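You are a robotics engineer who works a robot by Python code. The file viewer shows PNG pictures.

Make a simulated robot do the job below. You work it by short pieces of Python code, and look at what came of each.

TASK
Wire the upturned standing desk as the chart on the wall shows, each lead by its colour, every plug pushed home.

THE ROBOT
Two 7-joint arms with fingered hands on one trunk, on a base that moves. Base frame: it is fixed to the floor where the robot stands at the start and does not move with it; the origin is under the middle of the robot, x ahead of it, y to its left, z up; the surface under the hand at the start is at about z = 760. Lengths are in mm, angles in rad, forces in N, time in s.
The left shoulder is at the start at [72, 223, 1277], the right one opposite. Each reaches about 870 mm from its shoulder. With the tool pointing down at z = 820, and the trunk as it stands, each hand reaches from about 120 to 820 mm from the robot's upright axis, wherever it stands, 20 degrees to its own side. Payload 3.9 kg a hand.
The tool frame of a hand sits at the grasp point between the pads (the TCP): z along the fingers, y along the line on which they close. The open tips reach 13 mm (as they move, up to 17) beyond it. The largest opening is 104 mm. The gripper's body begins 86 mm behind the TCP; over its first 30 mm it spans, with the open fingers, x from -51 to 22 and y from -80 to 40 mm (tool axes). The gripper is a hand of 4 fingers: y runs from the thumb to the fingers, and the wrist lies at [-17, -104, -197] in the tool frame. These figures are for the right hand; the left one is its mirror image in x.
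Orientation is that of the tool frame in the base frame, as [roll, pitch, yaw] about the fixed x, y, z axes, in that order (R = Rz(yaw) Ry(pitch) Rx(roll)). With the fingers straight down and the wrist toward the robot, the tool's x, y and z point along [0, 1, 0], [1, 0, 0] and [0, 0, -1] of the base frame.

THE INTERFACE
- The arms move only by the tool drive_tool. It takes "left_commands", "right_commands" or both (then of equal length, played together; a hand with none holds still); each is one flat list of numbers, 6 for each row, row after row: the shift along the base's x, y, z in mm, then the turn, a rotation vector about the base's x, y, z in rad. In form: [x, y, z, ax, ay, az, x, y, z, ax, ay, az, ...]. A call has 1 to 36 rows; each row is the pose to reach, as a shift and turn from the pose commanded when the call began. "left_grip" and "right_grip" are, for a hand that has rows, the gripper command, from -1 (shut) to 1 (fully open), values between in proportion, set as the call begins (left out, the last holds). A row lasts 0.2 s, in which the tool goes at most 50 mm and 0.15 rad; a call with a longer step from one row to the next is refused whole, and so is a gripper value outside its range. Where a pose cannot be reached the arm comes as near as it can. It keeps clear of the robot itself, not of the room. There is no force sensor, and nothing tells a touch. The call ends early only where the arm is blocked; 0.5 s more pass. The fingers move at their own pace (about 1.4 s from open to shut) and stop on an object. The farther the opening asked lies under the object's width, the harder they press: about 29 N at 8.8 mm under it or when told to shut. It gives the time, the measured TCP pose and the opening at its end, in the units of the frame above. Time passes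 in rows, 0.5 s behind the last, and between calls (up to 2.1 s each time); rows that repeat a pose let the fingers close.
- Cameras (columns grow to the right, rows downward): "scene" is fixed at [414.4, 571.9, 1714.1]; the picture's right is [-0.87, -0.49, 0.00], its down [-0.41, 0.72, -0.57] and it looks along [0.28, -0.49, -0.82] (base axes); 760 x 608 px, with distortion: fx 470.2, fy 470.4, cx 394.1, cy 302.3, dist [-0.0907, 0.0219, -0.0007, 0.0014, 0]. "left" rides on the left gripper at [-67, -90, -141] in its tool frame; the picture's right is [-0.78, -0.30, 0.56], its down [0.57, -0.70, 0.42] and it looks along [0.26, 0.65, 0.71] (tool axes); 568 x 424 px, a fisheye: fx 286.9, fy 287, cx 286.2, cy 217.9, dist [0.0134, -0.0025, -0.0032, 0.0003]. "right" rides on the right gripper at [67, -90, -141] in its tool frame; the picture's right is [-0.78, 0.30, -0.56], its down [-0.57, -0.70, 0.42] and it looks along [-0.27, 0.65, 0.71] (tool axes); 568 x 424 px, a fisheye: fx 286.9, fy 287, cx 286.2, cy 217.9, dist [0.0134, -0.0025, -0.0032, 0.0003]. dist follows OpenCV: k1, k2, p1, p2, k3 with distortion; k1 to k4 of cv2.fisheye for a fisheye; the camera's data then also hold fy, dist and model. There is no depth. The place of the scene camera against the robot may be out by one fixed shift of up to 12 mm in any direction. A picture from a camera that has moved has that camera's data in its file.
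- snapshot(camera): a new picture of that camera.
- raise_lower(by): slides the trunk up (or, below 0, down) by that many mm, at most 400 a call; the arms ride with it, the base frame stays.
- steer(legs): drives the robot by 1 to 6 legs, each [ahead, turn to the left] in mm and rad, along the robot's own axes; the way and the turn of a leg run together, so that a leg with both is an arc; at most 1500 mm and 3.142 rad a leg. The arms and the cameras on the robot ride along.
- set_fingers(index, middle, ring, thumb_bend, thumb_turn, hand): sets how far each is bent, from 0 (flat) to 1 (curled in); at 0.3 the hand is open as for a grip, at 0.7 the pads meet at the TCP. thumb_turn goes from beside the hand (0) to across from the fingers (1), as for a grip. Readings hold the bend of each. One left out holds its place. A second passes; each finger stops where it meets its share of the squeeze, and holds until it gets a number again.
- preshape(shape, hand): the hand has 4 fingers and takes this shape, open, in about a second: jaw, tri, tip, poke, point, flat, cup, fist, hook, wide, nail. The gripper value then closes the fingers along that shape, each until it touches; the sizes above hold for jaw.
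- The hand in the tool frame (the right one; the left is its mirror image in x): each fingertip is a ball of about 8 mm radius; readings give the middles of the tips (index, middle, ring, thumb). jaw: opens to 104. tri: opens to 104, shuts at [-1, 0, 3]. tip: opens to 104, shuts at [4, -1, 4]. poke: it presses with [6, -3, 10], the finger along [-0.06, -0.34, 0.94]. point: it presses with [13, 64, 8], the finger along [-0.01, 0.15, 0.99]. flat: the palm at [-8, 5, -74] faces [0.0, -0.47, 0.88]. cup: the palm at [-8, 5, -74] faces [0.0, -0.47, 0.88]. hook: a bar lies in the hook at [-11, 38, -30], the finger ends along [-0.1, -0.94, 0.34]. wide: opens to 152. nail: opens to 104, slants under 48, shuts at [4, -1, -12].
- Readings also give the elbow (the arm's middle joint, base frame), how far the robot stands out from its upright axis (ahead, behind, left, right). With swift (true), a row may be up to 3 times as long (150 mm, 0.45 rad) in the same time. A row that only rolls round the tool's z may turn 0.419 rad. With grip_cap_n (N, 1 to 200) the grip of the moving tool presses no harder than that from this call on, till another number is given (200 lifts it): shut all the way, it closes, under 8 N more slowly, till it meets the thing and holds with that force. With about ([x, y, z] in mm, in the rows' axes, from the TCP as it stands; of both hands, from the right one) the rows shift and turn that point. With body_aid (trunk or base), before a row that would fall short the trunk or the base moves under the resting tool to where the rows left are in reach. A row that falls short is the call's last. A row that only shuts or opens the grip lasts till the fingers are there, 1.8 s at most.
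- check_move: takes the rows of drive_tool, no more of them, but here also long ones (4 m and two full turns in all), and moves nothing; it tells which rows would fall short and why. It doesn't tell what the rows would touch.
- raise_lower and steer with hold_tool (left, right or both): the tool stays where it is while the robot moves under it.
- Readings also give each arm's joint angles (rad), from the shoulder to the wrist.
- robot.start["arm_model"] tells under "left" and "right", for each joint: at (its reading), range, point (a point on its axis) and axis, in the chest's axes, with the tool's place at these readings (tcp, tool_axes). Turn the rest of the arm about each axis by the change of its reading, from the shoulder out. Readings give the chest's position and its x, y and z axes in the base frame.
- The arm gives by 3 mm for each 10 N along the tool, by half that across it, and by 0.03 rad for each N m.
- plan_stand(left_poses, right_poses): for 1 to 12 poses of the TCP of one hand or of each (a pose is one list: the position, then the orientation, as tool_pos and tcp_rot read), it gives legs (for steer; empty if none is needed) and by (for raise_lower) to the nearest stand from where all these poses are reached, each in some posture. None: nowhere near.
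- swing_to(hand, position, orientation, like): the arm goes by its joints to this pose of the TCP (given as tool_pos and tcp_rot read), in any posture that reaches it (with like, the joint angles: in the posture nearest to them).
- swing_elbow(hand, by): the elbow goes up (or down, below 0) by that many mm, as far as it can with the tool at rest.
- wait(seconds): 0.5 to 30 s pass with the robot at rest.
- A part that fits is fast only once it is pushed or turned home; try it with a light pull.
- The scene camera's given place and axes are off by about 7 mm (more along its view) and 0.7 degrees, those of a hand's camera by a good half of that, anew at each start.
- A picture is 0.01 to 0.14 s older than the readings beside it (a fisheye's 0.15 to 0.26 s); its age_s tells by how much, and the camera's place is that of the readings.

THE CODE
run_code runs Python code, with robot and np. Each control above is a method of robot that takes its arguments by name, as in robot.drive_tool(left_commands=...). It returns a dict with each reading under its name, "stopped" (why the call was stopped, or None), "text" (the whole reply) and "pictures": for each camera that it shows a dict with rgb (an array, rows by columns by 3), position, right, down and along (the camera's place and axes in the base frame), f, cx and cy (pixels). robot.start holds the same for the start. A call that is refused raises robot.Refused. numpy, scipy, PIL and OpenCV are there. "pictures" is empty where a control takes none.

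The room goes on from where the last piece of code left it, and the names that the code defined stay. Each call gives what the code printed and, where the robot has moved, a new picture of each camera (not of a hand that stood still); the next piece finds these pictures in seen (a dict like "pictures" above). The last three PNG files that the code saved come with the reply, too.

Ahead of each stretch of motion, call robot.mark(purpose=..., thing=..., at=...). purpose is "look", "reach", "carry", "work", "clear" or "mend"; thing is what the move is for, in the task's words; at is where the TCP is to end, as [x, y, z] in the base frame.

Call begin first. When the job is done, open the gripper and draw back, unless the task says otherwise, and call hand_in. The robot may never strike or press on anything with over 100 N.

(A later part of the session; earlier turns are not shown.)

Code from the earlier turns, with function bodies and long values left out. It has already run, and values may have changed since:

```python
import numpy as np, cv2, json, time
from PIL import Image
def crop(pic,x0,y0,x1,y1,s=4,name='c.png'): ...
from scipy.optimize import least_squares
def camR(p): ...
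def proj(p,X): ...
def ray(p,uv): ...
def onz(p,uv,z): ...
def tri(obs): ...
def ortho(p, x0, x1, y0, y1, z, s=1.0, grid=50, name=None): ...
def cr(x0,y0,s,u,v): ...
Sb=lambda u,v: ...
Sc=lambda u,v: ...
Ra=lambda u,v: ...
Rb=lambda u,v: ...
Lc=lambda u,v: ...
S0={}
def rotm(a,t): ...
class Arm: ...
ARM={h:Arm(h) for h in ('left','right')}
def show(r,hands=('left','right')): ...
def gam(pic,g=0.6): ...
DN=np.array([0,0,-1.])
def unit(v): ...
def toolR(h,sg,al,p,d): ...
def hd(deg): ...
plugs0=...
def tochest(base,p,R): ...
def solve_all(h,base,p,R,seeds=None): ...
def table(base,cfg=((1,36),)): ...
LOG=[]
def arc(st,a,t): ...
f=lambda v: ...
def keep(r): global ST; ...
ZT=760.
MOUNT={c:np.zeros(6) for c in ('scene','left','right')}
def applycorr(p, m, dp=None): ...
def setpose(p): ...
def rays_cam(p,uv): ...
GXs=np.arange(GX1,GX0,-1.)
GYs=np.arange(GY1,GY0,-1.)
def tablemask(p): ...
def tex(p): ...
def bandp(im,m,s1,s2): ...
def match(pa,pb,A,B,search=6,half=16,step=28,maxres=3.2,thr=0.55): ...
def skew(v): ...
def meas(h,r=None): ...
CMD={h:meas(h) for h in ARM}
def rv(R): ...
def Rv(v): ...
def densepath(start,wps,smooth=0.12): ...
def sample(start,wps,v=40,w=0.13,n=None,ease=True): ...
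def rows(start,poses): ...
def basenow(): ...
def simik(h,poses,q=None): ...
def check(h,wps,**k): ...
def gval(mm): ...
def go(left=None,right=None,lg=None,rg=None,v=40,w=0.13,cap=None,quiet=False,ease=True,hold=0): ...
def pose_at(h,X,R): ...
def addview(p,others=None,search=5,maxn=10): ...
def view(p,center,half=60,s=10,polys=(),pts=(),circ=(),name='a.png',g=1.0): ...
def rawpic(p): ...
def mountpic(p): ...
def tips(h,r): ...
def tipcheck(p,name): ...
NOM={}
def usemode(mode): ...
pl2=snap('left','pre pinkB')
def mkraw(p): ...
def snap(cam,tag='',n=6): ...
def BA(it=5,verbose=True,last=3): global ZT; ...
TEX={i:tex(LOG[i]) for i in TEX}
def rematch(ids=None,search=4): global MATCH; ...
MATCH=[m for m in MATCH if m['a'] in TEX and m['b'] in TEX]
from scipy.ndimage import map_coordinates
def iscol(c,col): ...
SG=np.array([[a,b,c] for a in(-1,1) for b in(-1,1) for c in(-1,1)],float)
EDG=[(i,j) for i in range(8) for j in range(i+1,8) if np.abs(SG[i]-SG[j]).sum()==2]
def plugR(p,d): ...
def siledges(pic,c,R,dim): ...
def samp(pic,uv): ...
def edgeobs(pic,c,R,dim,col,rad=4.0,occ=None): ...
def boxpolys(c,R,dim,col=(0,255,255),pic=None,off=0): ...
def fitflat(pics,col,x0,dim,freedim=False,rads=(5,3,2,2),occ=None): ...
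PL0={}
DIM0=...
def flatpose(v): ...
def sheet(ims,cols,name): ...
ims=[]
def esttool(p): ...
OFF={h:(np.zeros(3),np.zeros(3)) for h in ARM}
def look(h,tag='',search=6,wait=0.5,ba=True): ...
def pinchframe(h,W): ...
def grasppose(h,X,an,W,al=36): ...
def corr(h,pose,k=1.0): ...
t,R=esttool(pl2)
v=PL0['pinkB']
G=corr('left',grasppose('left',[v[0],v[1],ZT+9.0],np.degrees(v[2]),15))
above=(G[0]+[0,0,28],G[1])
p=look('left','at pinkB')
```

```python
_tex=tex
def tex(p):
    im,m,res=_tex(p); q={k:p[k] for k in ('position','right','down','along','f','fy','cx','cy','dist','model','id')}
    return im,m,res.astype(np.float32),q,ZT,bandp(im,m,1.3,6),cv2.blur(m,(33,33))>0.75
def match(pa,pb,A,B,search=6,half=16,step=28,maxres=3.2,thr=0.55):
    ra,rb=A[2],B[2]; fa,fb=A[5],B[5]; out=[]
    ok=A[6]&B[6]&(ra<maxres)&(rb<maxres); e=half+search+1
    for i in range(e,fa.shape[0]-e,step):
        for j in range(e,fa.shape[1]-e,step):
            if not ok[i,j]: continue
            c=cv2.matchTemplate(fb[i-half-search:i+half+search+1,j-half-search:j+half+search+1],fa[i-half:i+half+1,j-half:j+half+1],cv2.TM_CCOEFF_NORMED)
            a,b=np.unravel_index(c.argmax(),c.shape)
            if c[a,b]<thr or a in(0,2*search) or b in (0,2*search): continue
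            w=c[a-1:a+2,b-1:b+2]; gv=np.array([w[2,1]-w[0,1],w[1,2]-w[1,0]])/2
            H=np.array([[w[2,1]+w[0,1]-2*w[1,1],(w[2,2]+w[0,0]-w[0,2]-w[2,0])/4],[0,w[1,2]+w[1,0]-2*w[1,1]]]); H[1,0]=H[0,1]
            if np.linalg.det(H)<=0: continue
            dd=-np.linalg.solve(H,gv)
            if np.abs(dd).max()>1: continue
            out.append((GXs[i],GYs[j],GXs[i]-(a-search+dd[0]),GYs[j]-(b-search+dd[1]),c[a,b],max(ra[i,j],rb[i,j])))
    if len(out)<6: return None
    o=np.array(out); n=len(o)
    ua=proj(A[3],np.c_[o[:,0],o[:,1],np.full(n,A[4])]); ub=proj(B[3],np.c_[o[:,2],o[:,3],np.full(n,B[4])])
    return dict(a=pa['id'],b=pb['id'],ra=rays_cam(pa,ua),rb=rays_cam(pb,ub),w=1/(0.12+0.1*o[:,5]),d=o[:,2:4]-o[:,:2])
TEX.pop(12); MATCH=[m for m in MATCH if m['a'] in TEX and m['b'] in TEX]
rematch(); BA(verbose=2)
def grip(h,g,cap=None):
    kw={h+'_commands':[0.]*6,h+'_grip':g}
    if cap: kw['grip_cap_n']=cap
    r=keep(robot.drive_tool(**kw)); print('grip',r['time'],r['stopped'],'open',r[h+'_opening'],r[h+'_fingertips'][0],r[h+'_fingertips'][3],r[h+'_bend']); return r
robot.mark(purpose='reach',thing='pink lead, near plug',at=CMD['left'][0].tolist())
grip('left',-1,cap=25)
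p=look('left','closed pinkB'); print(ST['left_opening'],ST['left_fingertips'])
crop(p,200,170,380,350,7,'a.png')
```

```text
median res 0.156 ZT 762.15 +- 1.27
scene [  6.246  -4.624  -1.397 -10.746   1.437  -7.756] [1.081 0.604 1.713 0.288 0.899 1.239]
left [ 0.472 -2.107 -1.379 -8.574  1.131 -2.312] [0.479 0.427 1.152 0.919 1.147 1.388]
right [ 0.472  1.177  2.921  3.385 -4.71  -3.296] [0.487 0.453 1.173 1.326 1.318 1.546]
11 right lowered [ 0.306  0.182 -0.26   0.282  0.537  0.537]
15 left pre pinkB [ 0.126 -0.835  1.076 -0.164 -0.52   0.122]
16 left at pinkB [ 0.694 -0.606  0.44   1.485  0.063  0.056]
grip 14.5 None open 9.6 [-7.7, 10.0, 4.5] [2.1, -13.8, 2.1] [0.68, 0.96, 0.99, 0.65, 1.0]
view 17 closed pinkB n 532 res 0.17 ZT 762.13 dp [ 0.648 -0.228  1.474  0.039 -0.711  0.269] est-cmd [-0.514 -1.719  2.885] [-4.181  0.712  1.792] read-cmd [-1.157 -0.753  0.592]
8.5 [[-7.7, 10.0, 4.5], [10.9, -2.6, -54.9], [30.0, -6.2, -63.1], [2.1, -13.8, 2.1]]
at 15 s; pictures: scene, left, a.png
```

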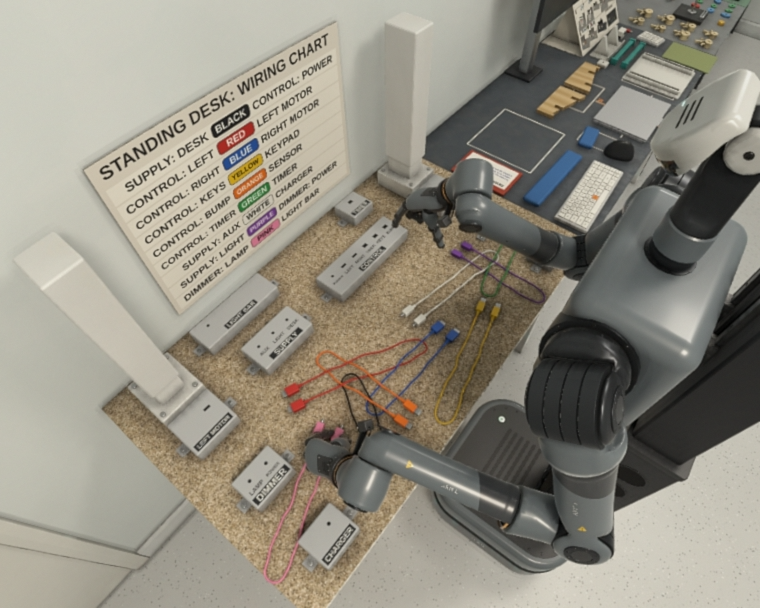

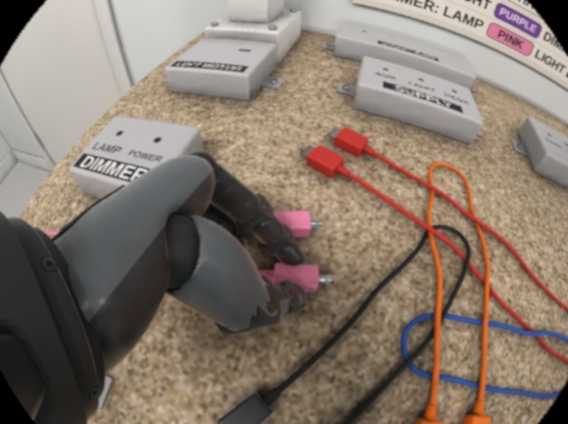

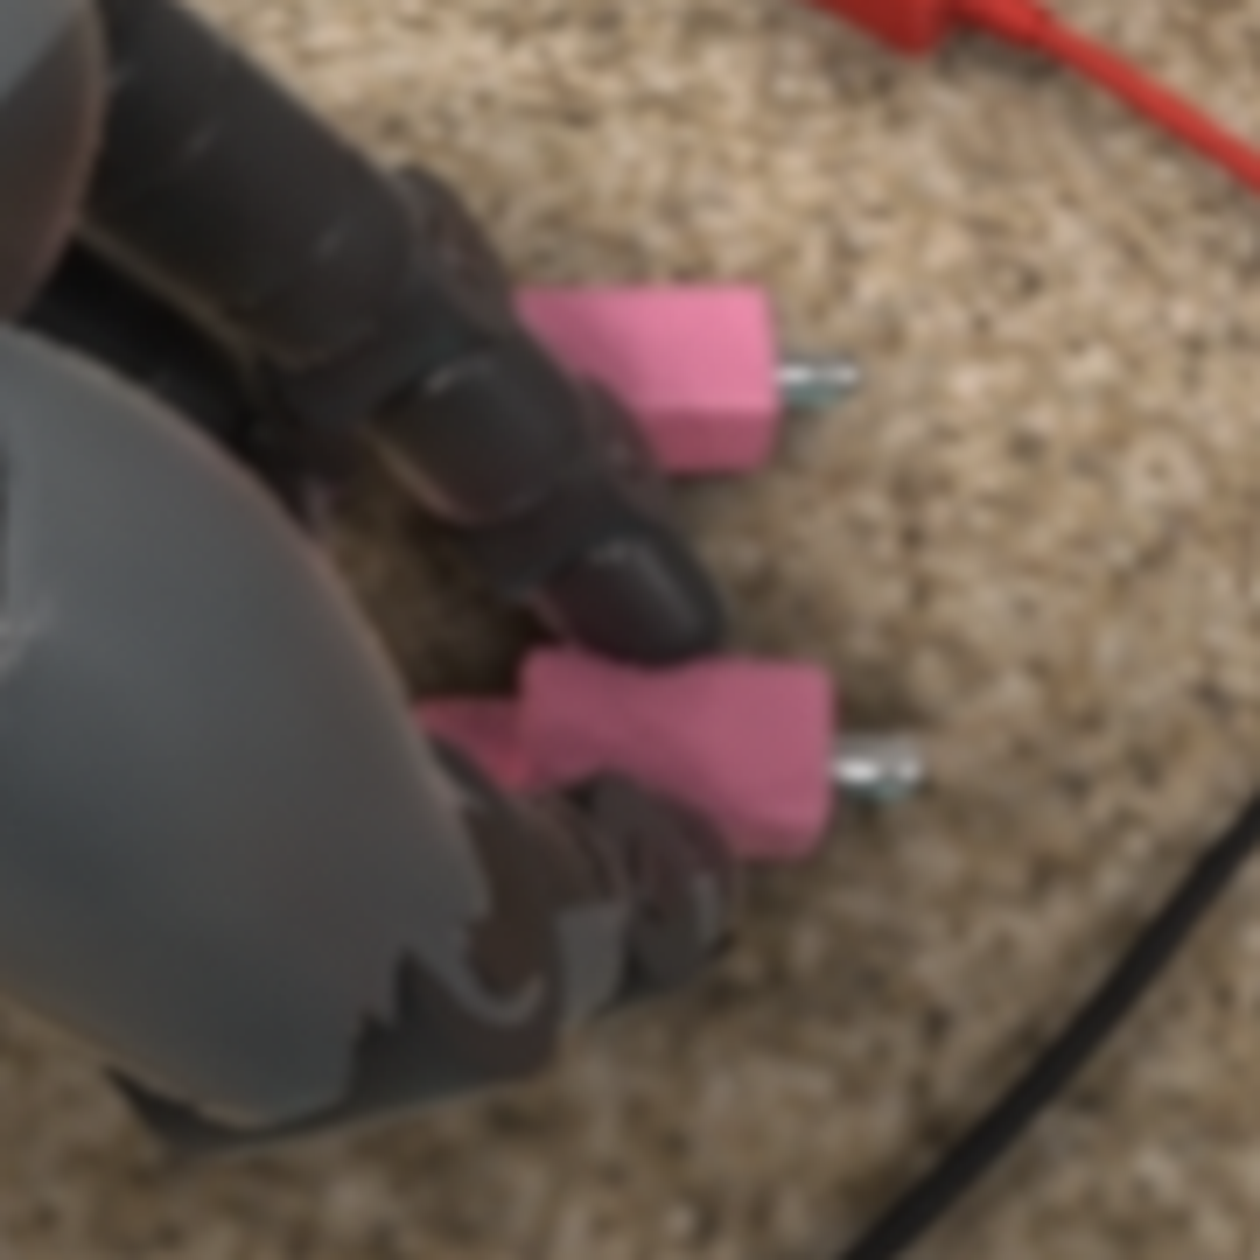

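```python
TYPE=dict(pink='barrel',white='barrel',purple='barrel',black='barrel',red='flat',blue='flat',orange='usb',yellow='usb',green='net')
DIM=dict(barrel=np.array([26.5,14.5,12.]),flat=np.array([26.5,19,11.]),usb=np.array([26.5,16,11.]),net=np.array([25.,15,12.]))
TIP=dict(barrel=np.array([9.5,5.5,5.5]),flat=np.array([9.5,14,4.5]),usb=np.array([10,12,6.]),net=np.array([10,11,8.]))
def tippolys(pic,c,R,ty,col=(255,255,0)):
    dm=DIM[ty]; t=TIP[ty]
    if ty!='barrel': return boxpolys(c,R,t,col,pic=pic,off=dm[0]/2+t[0]/2)
    a=c+R[:,0]*dm[0]/2; b=a+R[:,0]*t[0]; n=unit(np.cross(R[:,0],a-pic['position']))*t[1]/2; th=np.linspace(0,2*np.pi,24)[:,None]
    return [(np.array([a+n,b+n]),col),(np.array([a-n,b-n]),col),(b+t[1]/2*(np.cos(th)*R[:,1]+np.sin(th)*R[:,2]),col)]
def plugview(pic,c,R,ty,half=40,s=10,name='a.png',extra=(),center=None,both=True,g=0.8):
    ce=c+R[:,0]*5 if center is None else center
    a=view(pic,ce,half,s,polys=boxpolys(c,R,DIM[ty],pic=pic)+tippolys(pic,c,R,ty)+list(extra),name=None,g=g)[0]
    if both: a=np.hstack([view(pic,ce,half,s,name=None,g=g)[0],a])
    if name: Image.fromarray(a).save(name)
    return a
def fingocc(p,rad=10.5):
    h=p['cam']; t,R=esttool(p); T=t+np.array(p['r'][h+'_fingertips'])@R.T
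    B=[(T[0],rad),(T[3],rad+1)]+[(T[3]+R@np.array(o),r_) for o,r_ in (([0,-5,-9],rad+2),([0,-10,-18],rad+3))]
    def occ(X):
        a=unit(X-p['position'])
        for c,r_ in B:
            v=c-p['position']
            if np.linalg.norm(v-a*(v@a))<r_: return True
        return False
    return occ
v=PL0['pinkB']
r=fitflat([LOG[16]],'pink',(v[0],v[1],np.degrees(v[2])),DIM['barrel'],True,rads=(4,2.5,2)); print(r[0],r[2:])
r=fitflat([LOG[16]],'pink',(v[0],v[1],np.degrees(v[2])),DIM['barrel'],False,rads=(4,2.5,2)); print(r[0],r[2:])
plugview(LOG[16],*r[1][:2],'barrel',32,11,'a.png')
r=fitflat([LOG[17]],'pink',(v[0],v[1],np.degrees(v[2])-4),DIM['barrel'],False,rads=(4,2.5,2),occ=lambda p:fingocc(p,8)); print(r[0],r[2:])
plugview(LOG[17],*r[1][:2],'barrel',32,11,'b.png'); fl17=r
```

```text
[663.006 353.36   -1.357  27.277  13.278  15.923] (np.float64(0.14942120011185234), [(16, 78)])
[664.291 352.543  -1.369  26.5    14.508  12.003] (np.float64(0.22783895958821526), [(16, 64)])
[663.383 351.607  -1.472  26.5    14.5    12.   ] (np.float64(0.2214429392764382), [(17, 36)])
at 15 s; pictures: a.png, b.png
```

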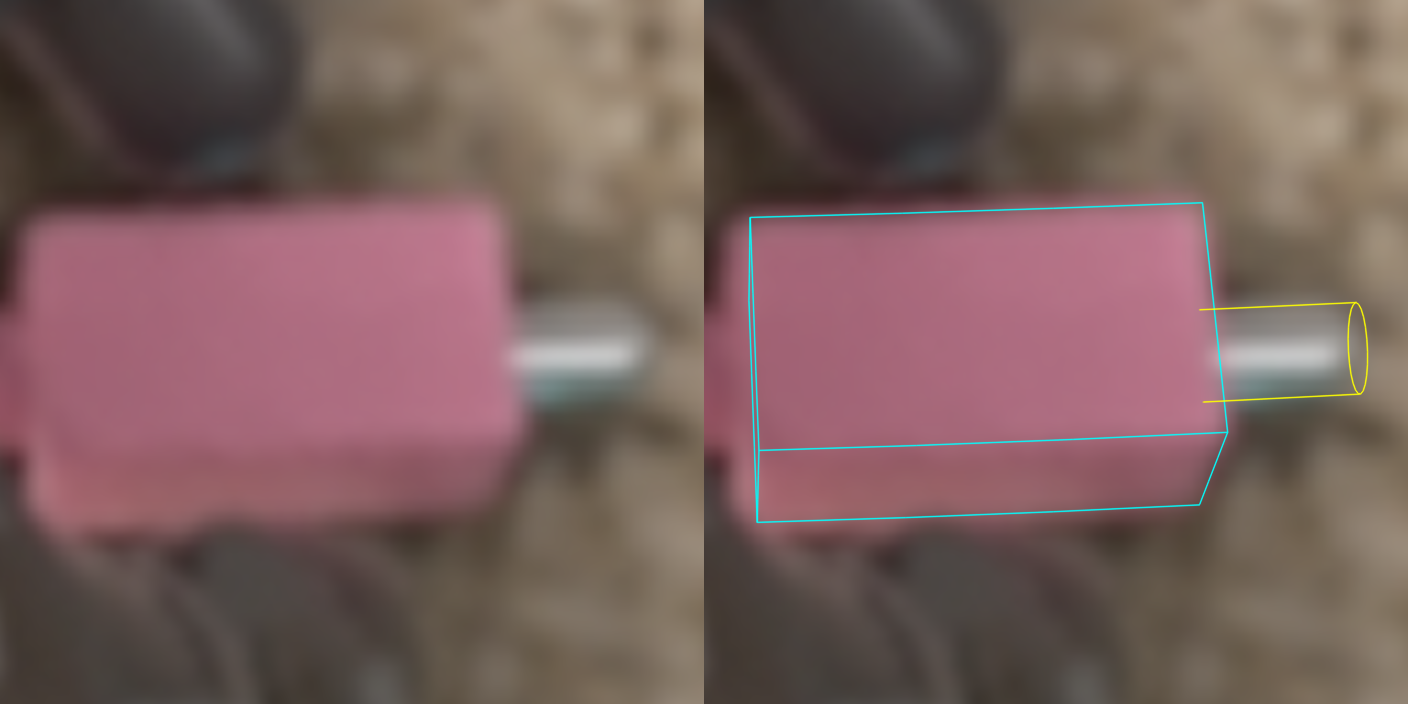

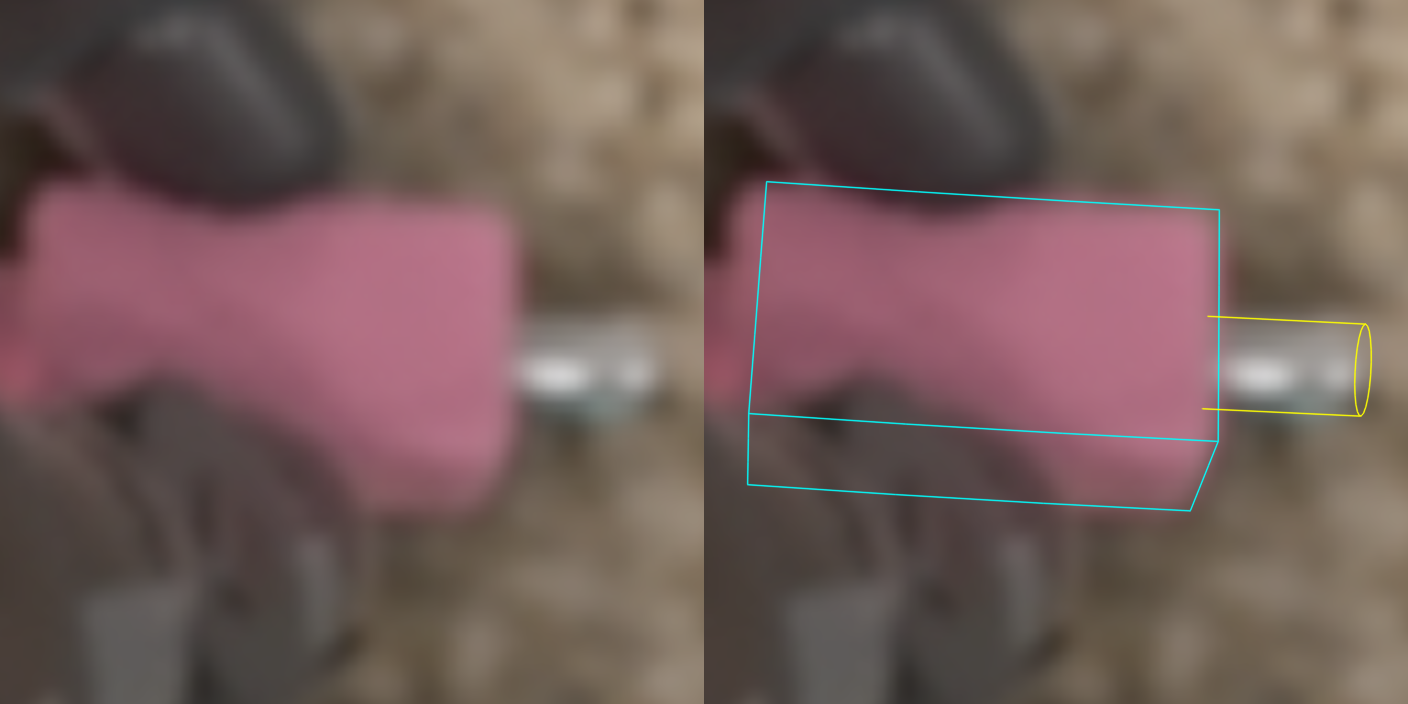

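```python
DIM['barrel']=np.array([28,15,13.]); TIP['barrel']=np.array([9,5.5,5.5])
YAW=-7.3
STY=dict(c_power='barrel',c_left='flat',c_right='flat',c_timer='net',c_keys='usb',c_bump='usb',s_aux='barrel',s_light='barrel',s_desk='barrel',lightbar='barrel',lmotor='flat',d_lamp='barrel',d_power='barrel',timer='net',rmotor='flat',charger='barrel',keypad='usb',sensor='usb')
def patch(p,X,ha=14,hb=18,s=4):
    a=np.arange(ha,-ha-1e-6,-1/s); b=np.arange(hb,-hb-1e-6,-1/s); A,B=np.meshgrid(a,b,indexing='ij')
    W=X+A[...,None]*hd(YAW)+B[...,None]*hd(YAW+90); uv=proj(p,W).astype(np.float32)
    ok=uv.min()>2 and uv[...,0].max()<p['rgb'].shape[1]-3 and uv[...,1].max()<p['rgb'].shape[0]-3 and (X-p['position'])@p['along']>0
    return cv2.remap(p['rgb'].astype(np.float32),uv[...,0],uv[...,1],cv2.INTER_CUBIC),A,B,ok
def sockobs(p,X,ty):
    X=X.copy(); v=X-p['position']; dist=np.linalg.norm(v); el=-v[2]/dist; res=dist/p['f']
    if el<0.3 or res/el>3.6: return None
    hb=TIP[ty][1]/2+4+2*res; ha=min(TIP[ty][2]/2+3+2*res/el,11.5)
    for _ in range(4):
        im,A,B,ok=patch(p,X,ha,hb)
        if not ok: return None
        g=im.mean(-1); bd=np.r_[g[0],g[-1],g[:,0],g[:,-1]]; bg=np.median(bd)
        if bg<80 or np.percentile(bd,8)<0.8*bg or (im.max(-1)-im.min(-1)).max()>0.22*bg: 
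            if _>1: return None
        d=np.clip(bg-g,0,None)
        if d.max()<0.25*bg: return None
        w=np.clip(d-0.25*d.max(),0,None); X=X+(w*A).sum()/w.sum()*hd(YAW)+(w*B).sum()/w.sum()*hd(YAW+90)
    m=d>0.5*d.max()
    return proj(p,X),res,el,(np.ptp(A[m]),np.ptp(B[m]))
SOCK={k:np.array([S0[k][0]-1,S0[k][1]-1,797.]) for k in S0}
def fitsock(keys=None,ids=None,zfix=None,verbose=True):
    for k in keys or SOCK:
        for rep in range(2):
            O=[(LOG[i],sockobs(LOG[i],SOCK[k],STY[k])) for i in (ids or TEX)]; O=[(p,o) for p,o in O if o is not None]
            if not O: break
            z0=ZT+35 if zfix is None else ZT+zfix
            s=least_squares(lambda X:np.r_[np.concatenate([(proj(p,X)-o[0])/0.2 for p,o in O]),(X[2]-z0)/(3 if zfix is None else 0.05)],SOCK[k],loss='cauchy'); SOCK[k]=s.x
        if verbose and O: print(k,SOCK[k],'h %.2f'%(SOCK[k][2]-ZT),[(p['id'],round(float(np.linalg.norm(proj(p,SOCK[k])-o[0])),2)) for p,o in O],np.round(min(O,key=lambda t:t[1][1]/t[1][2])[1][3],1))
        elif verbose: print(k,'none')
fitsock()
```

```text
c_power [886.311  34.072 798.106] h 35.97 [(0, 0.07), (2, 0.05), (7, 0.08), (8, 0.0), (10, 0.06), (11, 0.02)] [5.8 6. ]
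c_left [880.993  -7.369 797.876] h 35.74 [(0, 0.04), (2, 0.08), (7, 0.1), (8, 0.04), (10, 0.05), (11, 0.02)] [ 5.  14.8]
c_right [875.368 -48.693 798.053] h 35.92 [(0, 0.1), (2, 0.08), (7, 0.06), (8, 0.03), (10, 0.06), (11, 0.02)] [ 5.5 15. ]
c_timer [869.869 -90.185 798.069] h 35.93 [(0, 0.03), (2, 0.09), (7, 0.03), (8, 0.07), (10, 0.03), (11, 0.07)] [ 8.8 13. ]
c_keys [ 864.311 -131.553  798.15 ] h 36.02 [(0, 0.03), (2, 0.08), (7, 0.07), (8, 0.01), (10, 0.04), (11, 0.04)] [ 8.5 12.5]
c_bump [ 858.814 -172.948  798.153] h 36.02 [(7, 0.04), (8, 0.02), (10, 0.02), (11, 0.03)] [ 8.8 12.5]
s_aux [918.93  280.741 798.241] h 36.11 [(0, 0.01), (7, 0.06), (8, 0.03), (10, 0.03), (11, 0.02), (15, 0.04), (16, 0.02), (17, 0.02)] [6.2 5.8]
s_light [913.069 236.31  798.24 ] h 36.11 [(0, 0.03), (7, 0.03), (8, 0.03), (10, 0.05), (11, 0.02), (15, 0.04), (16, 0.06), (17, 0.03)] [6.5 5.8]
s_desk [907.118 191.87  798.182] h 36.05 [(0, 0.03), (7, 0.06), (8, 0.03), (10, 0.01), (11, 0.03), (15, 0.07), (16, 0.02), (17, 0.03)] [6.2 5.8]
lightbar [1056.107  298.159  798.594] h 36.46 [(0, 0.15), (10, 0.09)] [6.2 5.8]
lmotor [921.513 451.077 798.237] h 36.10 [(0, 0.01), (15, 0.11), (16, 0.05), (17, 0.03)] [ 5.5 14.5]
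d_lamp [749.837 520.955 798.323] h 36.19 [(0, 0.06), (7, 0.07), (10, 0.09), (16, 0.04), (17, 0.05)] [5.5 5.8]
d_power [744.083 477.476 798.283] h 36.15 [(0, 0.06), (10, 0.12), (16, 0.03), (17, 0.05)] [5.8 5.5]
timer none
rmotor none
charger [577.112 506.538 797.134] h 35.00 [(0, 0.0)] [5.5 5.5]
keypad [ 468.836 -313.706  797.134] h 35.00 [(2, 0.0)] [ 8.5 12.2]
sensor none
at 15 s; pictures: none, as the robot has not moved
```

```python
YAW=-7.57
U_,V_=hd(YAW),hd(YAW+90)
def D(X): X=np.asarray(X,float); return np.array([X[...,:3]@U_,X[...,:3]@V_]).T
s=LOG[0]
CORN=dict(control=[Sc(68,558),Sc(334,308),Sc(432,360),Sc(165,616)],supply=[Sb(365,355),Sb(548,185),Sb(655,262),Sb(470,435)],lightbar=[Sb(158,292),Sb(430,52),Sb(518,115),Sb(247,358)],
 lmotor=[Sb(70,662),Sb(222,515),Sb(358,630),Sb(205,780)],dimmer=[Sb(328,897),Sb(468,742),Sb(578,833),Sb(440,995)],charger=[Sb(592,1135),Sb(715,970),Sb(838,1068),Sb(715,1235)],
 timer=[Sc(136,268),Sc(212,208),Sc(292,250),Sc(217,312)],rmotor=[Sc(455,208),Sc(540,138),Sc(650,192),Sc(566,272)],sensor=[(473,218),(489,206),(508,216),(493,229)],keypad=[Sc(908,455),Sc(985,372),Sc(1075,412),Sc(1000,498)])
BOX={}
for k,cs in CORN.items():
    d=D(np.array([onz(s,c,ZT+36) for c in cs])); BOX[k]=(d[:,0].min(),d[:,0].max(),d[:,1].min(),d[:,1].max(),36); print(k,np.round(BOX[k]))
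for k in SOCK: print(k,D(SOCK[k]),end='; ')
for nm,uv,z in (('Lcol',(168,403),46),('Lcol',(183,384),46),('Lplate',(202,385),46),('Lplate',(167,423),46),('Rcol',(410,177),46),('Rcol',(423,165),46),('Rcol',(389,167),46),('Rplate',(412,190),46),('wall',(260,280),0),('wall',(370,180),0),('edge',(330,600),0),('edge',(580,255),0),('corner',(102,408),0)): print(nm,D(onz(s,uv,ZT+z)))
```

```text
control [818. 899. -86. 181.  36.]
supply [813. 901. 283. 427.  36.]
lightbar [ 950. 1029.  257.  474.   36.]
lmotor [784. 890. 540. 646.  36.]
dimmer [622. 698. 544. 641.  36.]
charger [456. 530. 548. 638.  36.]
timer [ 956. 1030. -109.  -30.   36.]
rmotor [ 792.  892. -311. -208.   36.]
sensor [ 633.  704. -295. -227.   36.]
keypad [ 459.  529. -309. -208.   36.]
c_power [874.098 150.536]; c_left [874.286 108.755]; c_right [874.153  67.05 ]; c_timer [874.168  25.196]; c_keys [874.109 -16.544]; c_bump [874.113 -58.303]; s_aux [873.937 399.352]; s_light [873.981 354.536]; s_desk [873.936 309.699]; lightbar [1007.624  434.69 ]; lmotor [854.058 568.543]; d_lamp [674.673 615.197]; d_power [674.696 571.338]; timer [1016.634  -81.784]; rmotor [ 857.901 -246.127]; charger [505.353 578.151]; keypad [ 506.077 -249.209]; sensor [ 674.352 -268.768]; Lcol [920.074 613.767]
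Lcol [929.114 565.963]
Lplate [894.834 541.628]
Lplate [886.768 642.56 ]
Rcol [ 929.049 -246.34 ]
Rcol [ 930.1   -312.092]
Rcol [1003.324 -243.757]
Rplate [ 892.502 -206.167]
wall [1032.392  255.134]
wall [1046.004 -205.769]
edge [424.421 672.291]
edge [ 419.495 -324.894]
corner [1057.788  715.85 ]
at 15 s; pictures: none, as the robot has not moved
```

```python
BOX['sensor']=(633,706,-310,-227,36)
BOX.update(Lcol=(920,1005,560,630,430),Rcol=(925,1007,-314,-241,430),Lplate=(888,1040,540,646,47),Rplate=(890,1040,-350,-205,47),wall=(1055,1200,-2000,2000,1500),desk=(420,1060,-1500,716,0))
HANDS=[('cam',(67,-90,-141),26),('palm',(-13,-15,-100),38),('palm2',(-13,-50,-125),42),('flange',(-17,-71,-152),50),('wrist',(-17,-104,-197),58),('thumbbase',(6,-50,-75),20),('thumbIP',(0,-35,-25),12),
 ('ringPIP',(-33,30,-33),10),('ringK',(-37,28,-74),14),('idxK',(12,28,-74),14),('idxPIP',(10,42,-32),10),('idxDIP',(9,28,-10),8),('midPIP',(-11,30,-29),10)]
PLUGGED={}
def boxdist(X,b):
    d=D(X); z=X[2]-ZT; return np.linalg.norm([max(b[0]-d[0],0,d[0]-b[1]),max(b[2]-d[1],0,d[1]-b[3]),max(z-b[4],0,-40-z)])
def clearance(h,poses,skip=()):
    s=np.array([1 if h=='right' else -1,1,1]); best={}; IK=simik(h,poses); b=basenow(); Rb=rotm([0,0,1],b[2])
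    B=dict(BOX)
    for k in PLUGGED:
        if k in skip: continue
        d=D(SOCK[k]); w=DIM[STY[k]]; B['plug '+k]=(d[0]-w[2]/2,d[0]+w[2]/2,d[1]-w[1]/2,d[1]+w[1]/2,36+w[0]+3)
    for n,((p,R),ik) in enumerate(zip(poses,IK)):
        pts=ARM[h].fk(ik[0],True); J=pts[2]@Rb.T+[b[0],b[1],b[3]]; ax=pts[3]@Rb.T
        w5=J[4]+ax[4]*((J[5]-J[4])@ax[4])
        S=[(nm,p+R@(np.array(c)*s),r) for nm,c,r in HANDS]+[('elbow',J[3],62),('fore',(J[4]+w5)/2,50),('wrist5',w5,50)]
        for nm,X,r in S:
            for k,bx in B.items():
                d=boxdist(X,bx)-r
                if d<best.get(nm,(1e9,))[0]: best[nm]=(round(float(d),1),k,n)
    low=sorted(best.items(),key=lambda t:t[1][0])[:5]
    print(' clear:',low); print(' ik: maxerr %.1f %.3f minmargin %.2f qend'%(max(i[1] for i in IK),max(i[2] for i in IK),min(i[3] for i in IK)),IK[-1][0],'elbow',IK[-1][4].round())
def plan(h,wps,skip=(),**k):
    ps=sample(CMD[h],wps,**k); clearance(h,ps,skip)
    r=robot.check_move(**{h+'_commands':rows(CMD[h],ps if len(ps)<=36 else sample(CMD[h],wps,n=36))}); print(' ',len(ps),'rows;',r['text'].split('\n')[0] if 'every row is in reach' in r['text'] else r['text'])
INH={}
def sethold(h,p,c,R):
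    t,Rt=esttool(p); INH[h]=(Rt.T@(c-t),Rt.T@R); T=t+np.array(p['r'][h+'_fingertips'])@Rt.T
    print('in hand',INH[h][0],'tips in plug frame',(T[0]-c)@R,(T[3]-c)@R)
def heldpose(h,p): t,Rt=esttool(p); return t+Rt@INH[h][0],Rt@INH[h][1]
def toolfor(h,c,R): Rt=R@INH[h][1].T; return c-Rt@INH[h][0],Rt
def overpose(h,k,gap,yaw):
    # gap: height of the plug's metal end over the box top
    ty=STY[k]; return toolfor(h,SOCK[k]+[0,0,gap+TIP[ty][0]+DIM[ty][0]/2],plugR(DN,hd(yaw)))
r=fitflat([LOG[17]],'pink',(663.4,351.6,-84),DIM['barrel'],False,rads=(3,2.5,2),occ=lambda p:fingocc(p,8)); print(r[0],r[2:])
sethold('left',LOG[17],*r[1][:2]); plugview(LOG[17],*r[1][:2],'barrel',32,11,'a.png')
lift=(CMD['left'][0]+[0,0,55],CMD['left'][1])
H=corr('left',overpose('left','d_lamp',14,YAW+5)); H1=(H[0]+[-10,-5,35],H[1])
plan('left',[lift,H1,H])
```

```text
[662.737 352.411  -1.446  28.     14.996  12.998] (np.float64(0.4437237925322505), [(17, 40)])
in hand [-2.87  -1.692  7.494] tips in plug frame [ -1.857 -12.406  -3.414] [-3.029 13.418 -3.343]
 clear: [('ringPIP', (24.1, 'desk', 0)), ('ringK', (29.2, 'dimmer', 0)), ('cam', (31.4, 'charger', 20)), ('idxDIP', (31.6, 'desk', 0)), ('midPIP', (33.4, 'desk', 0))]
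 ik: maxerr 0.0 0.000 minmargin 0.15 qend [-0.243  0.511  0.734  1.641  1.779 -1.363 -2.172] elbow [305. 436. 943.]
  21 rows; every row is in reach
at 15 s; pictures: scene, a.png
```

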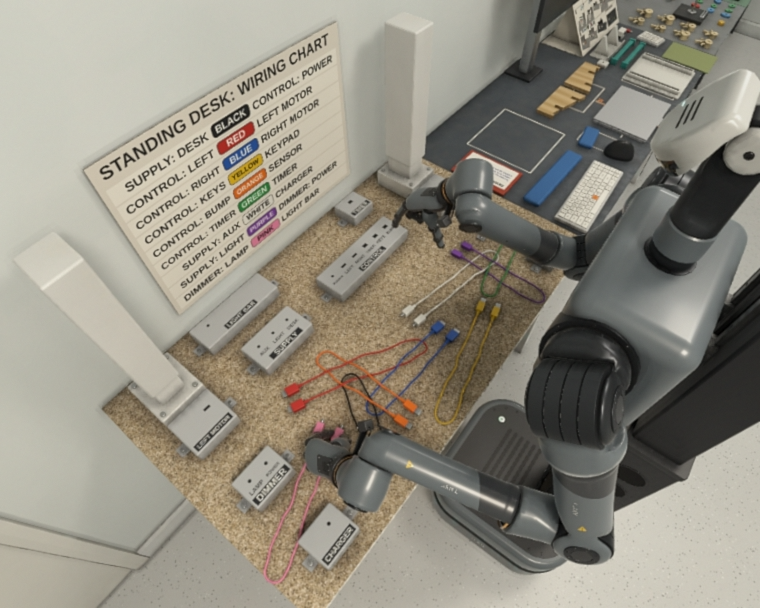

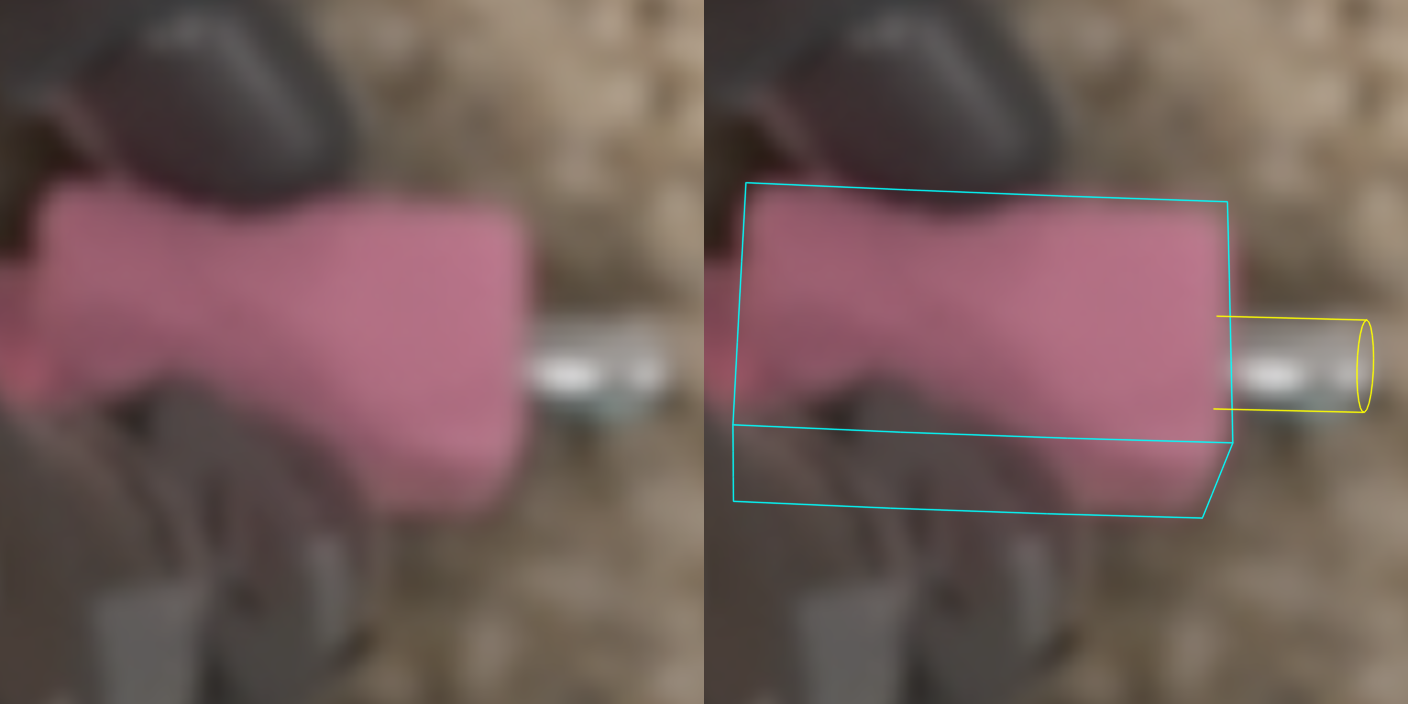

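```python
H=corr('left',overpose('left','d_lamp',14,15)); H1=(H[0]+[-10,-10,30],H[1])
plan('left',[lift,H1,H])
robot.mark(purpose='carry',thing='pink plug to DIMMER: LAMP',at=H[0].tolist())
go(left=[lift,H1,H],v=35,w=0.13)
p=look('left','over d_lamp',search=9); print(ST['left_opening'],ST['left_fingertips'])
fitsock(['d_lamp','d_power'],zfix=36)
def sockpolys(k,col=(255,0,0)):
    ty=STY[k]; t=TIP[ty]; th=np.linspace(0,2*np.pi,30)[:,None]
    if ty=='barrel': return [(SOCK[k]+2.9*(np.cos(th)*U_+np.sin(th)*V_),col)]
    return [(SOCK[k]+np.array([a*t[2]/2*U_+b*t[1]/2*V_ for a,b in((1,1),(1,-1),(-1,-1),(-1,1),(1,1))]),col)]
c,R=heldpose('left',p); plugview(p,c,R,'barrel',50,7,'a.png',extra=sockpolys('d_lamp')+sockpolys('d_power'),center=c+R[:,0]*14)
ps=snap('scene'); plugview(ps,c,R,'barrel',35,10,'b.png',extra=sockpolys('d_lamp')+sockpolys('d_power'))
```

```text
clear: [('cam', (19.4, 'charger', 18)), ('ringPIP', (24.7, 'desk', 0)), ('ringK', (29.6, 'dimmer', 0)), ('idxDIP', (32.2, 'desk', 0)), ('thumbIP', (33.0, 'dimmer', 18))]
 ik: maxerr 0.0 0.000 minmargin 0.15 qend [-0.44   0.468  0.614  1.893  1.693 -0.908 -1.987] elbow [246. 425. 950.]
  19 rows; every row is in reach
left t 19.4 pos [746.4 521.7 839.9] err [0.046 0.183 0.396] [-0.004  0.004 -0.003] open 9.8 tips [-7.7, 10.8, 4.1] [-0.4, -14.1, 3.2] q [-0.552, 0.661, 0.52, 1.88, 1.902, -0.731, -2.039] elbow [232.5, 467.5, 990.7] chest z 1182.8
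view 18 over d_lamp n 64 res 0.32 ZT 760.59 dp [ 0.104 -0.612  0.357  0.746  1.002  1.699] est-cmd [-0.2   -0.666  0.084] [-2.544  7.182  0.574] read-cmd [ 0.446  0.383 -0.104]
9.8 [[-7.7, 10.8, 4.1], [10.7, -2.9, -58.0], [30.1, -4.7, -63.5], [-0.4, -14.1, 3.2]]
d_lamp [751.655 521.91  796.6  ] h 36.01 [(0, 0.07), (7, 0.12), (10, 0.15), (16, 0.08), (17, 0.11)] [5.8 5.8]
d_power [745.815 478.301 796.598] h 36.00 [(0, 0.1), (10, 0.17), (16, 0.03), (17, 0.05)] [5.8 5.5]
at 20 s; pictures: scene, left, a.png, b.png
```

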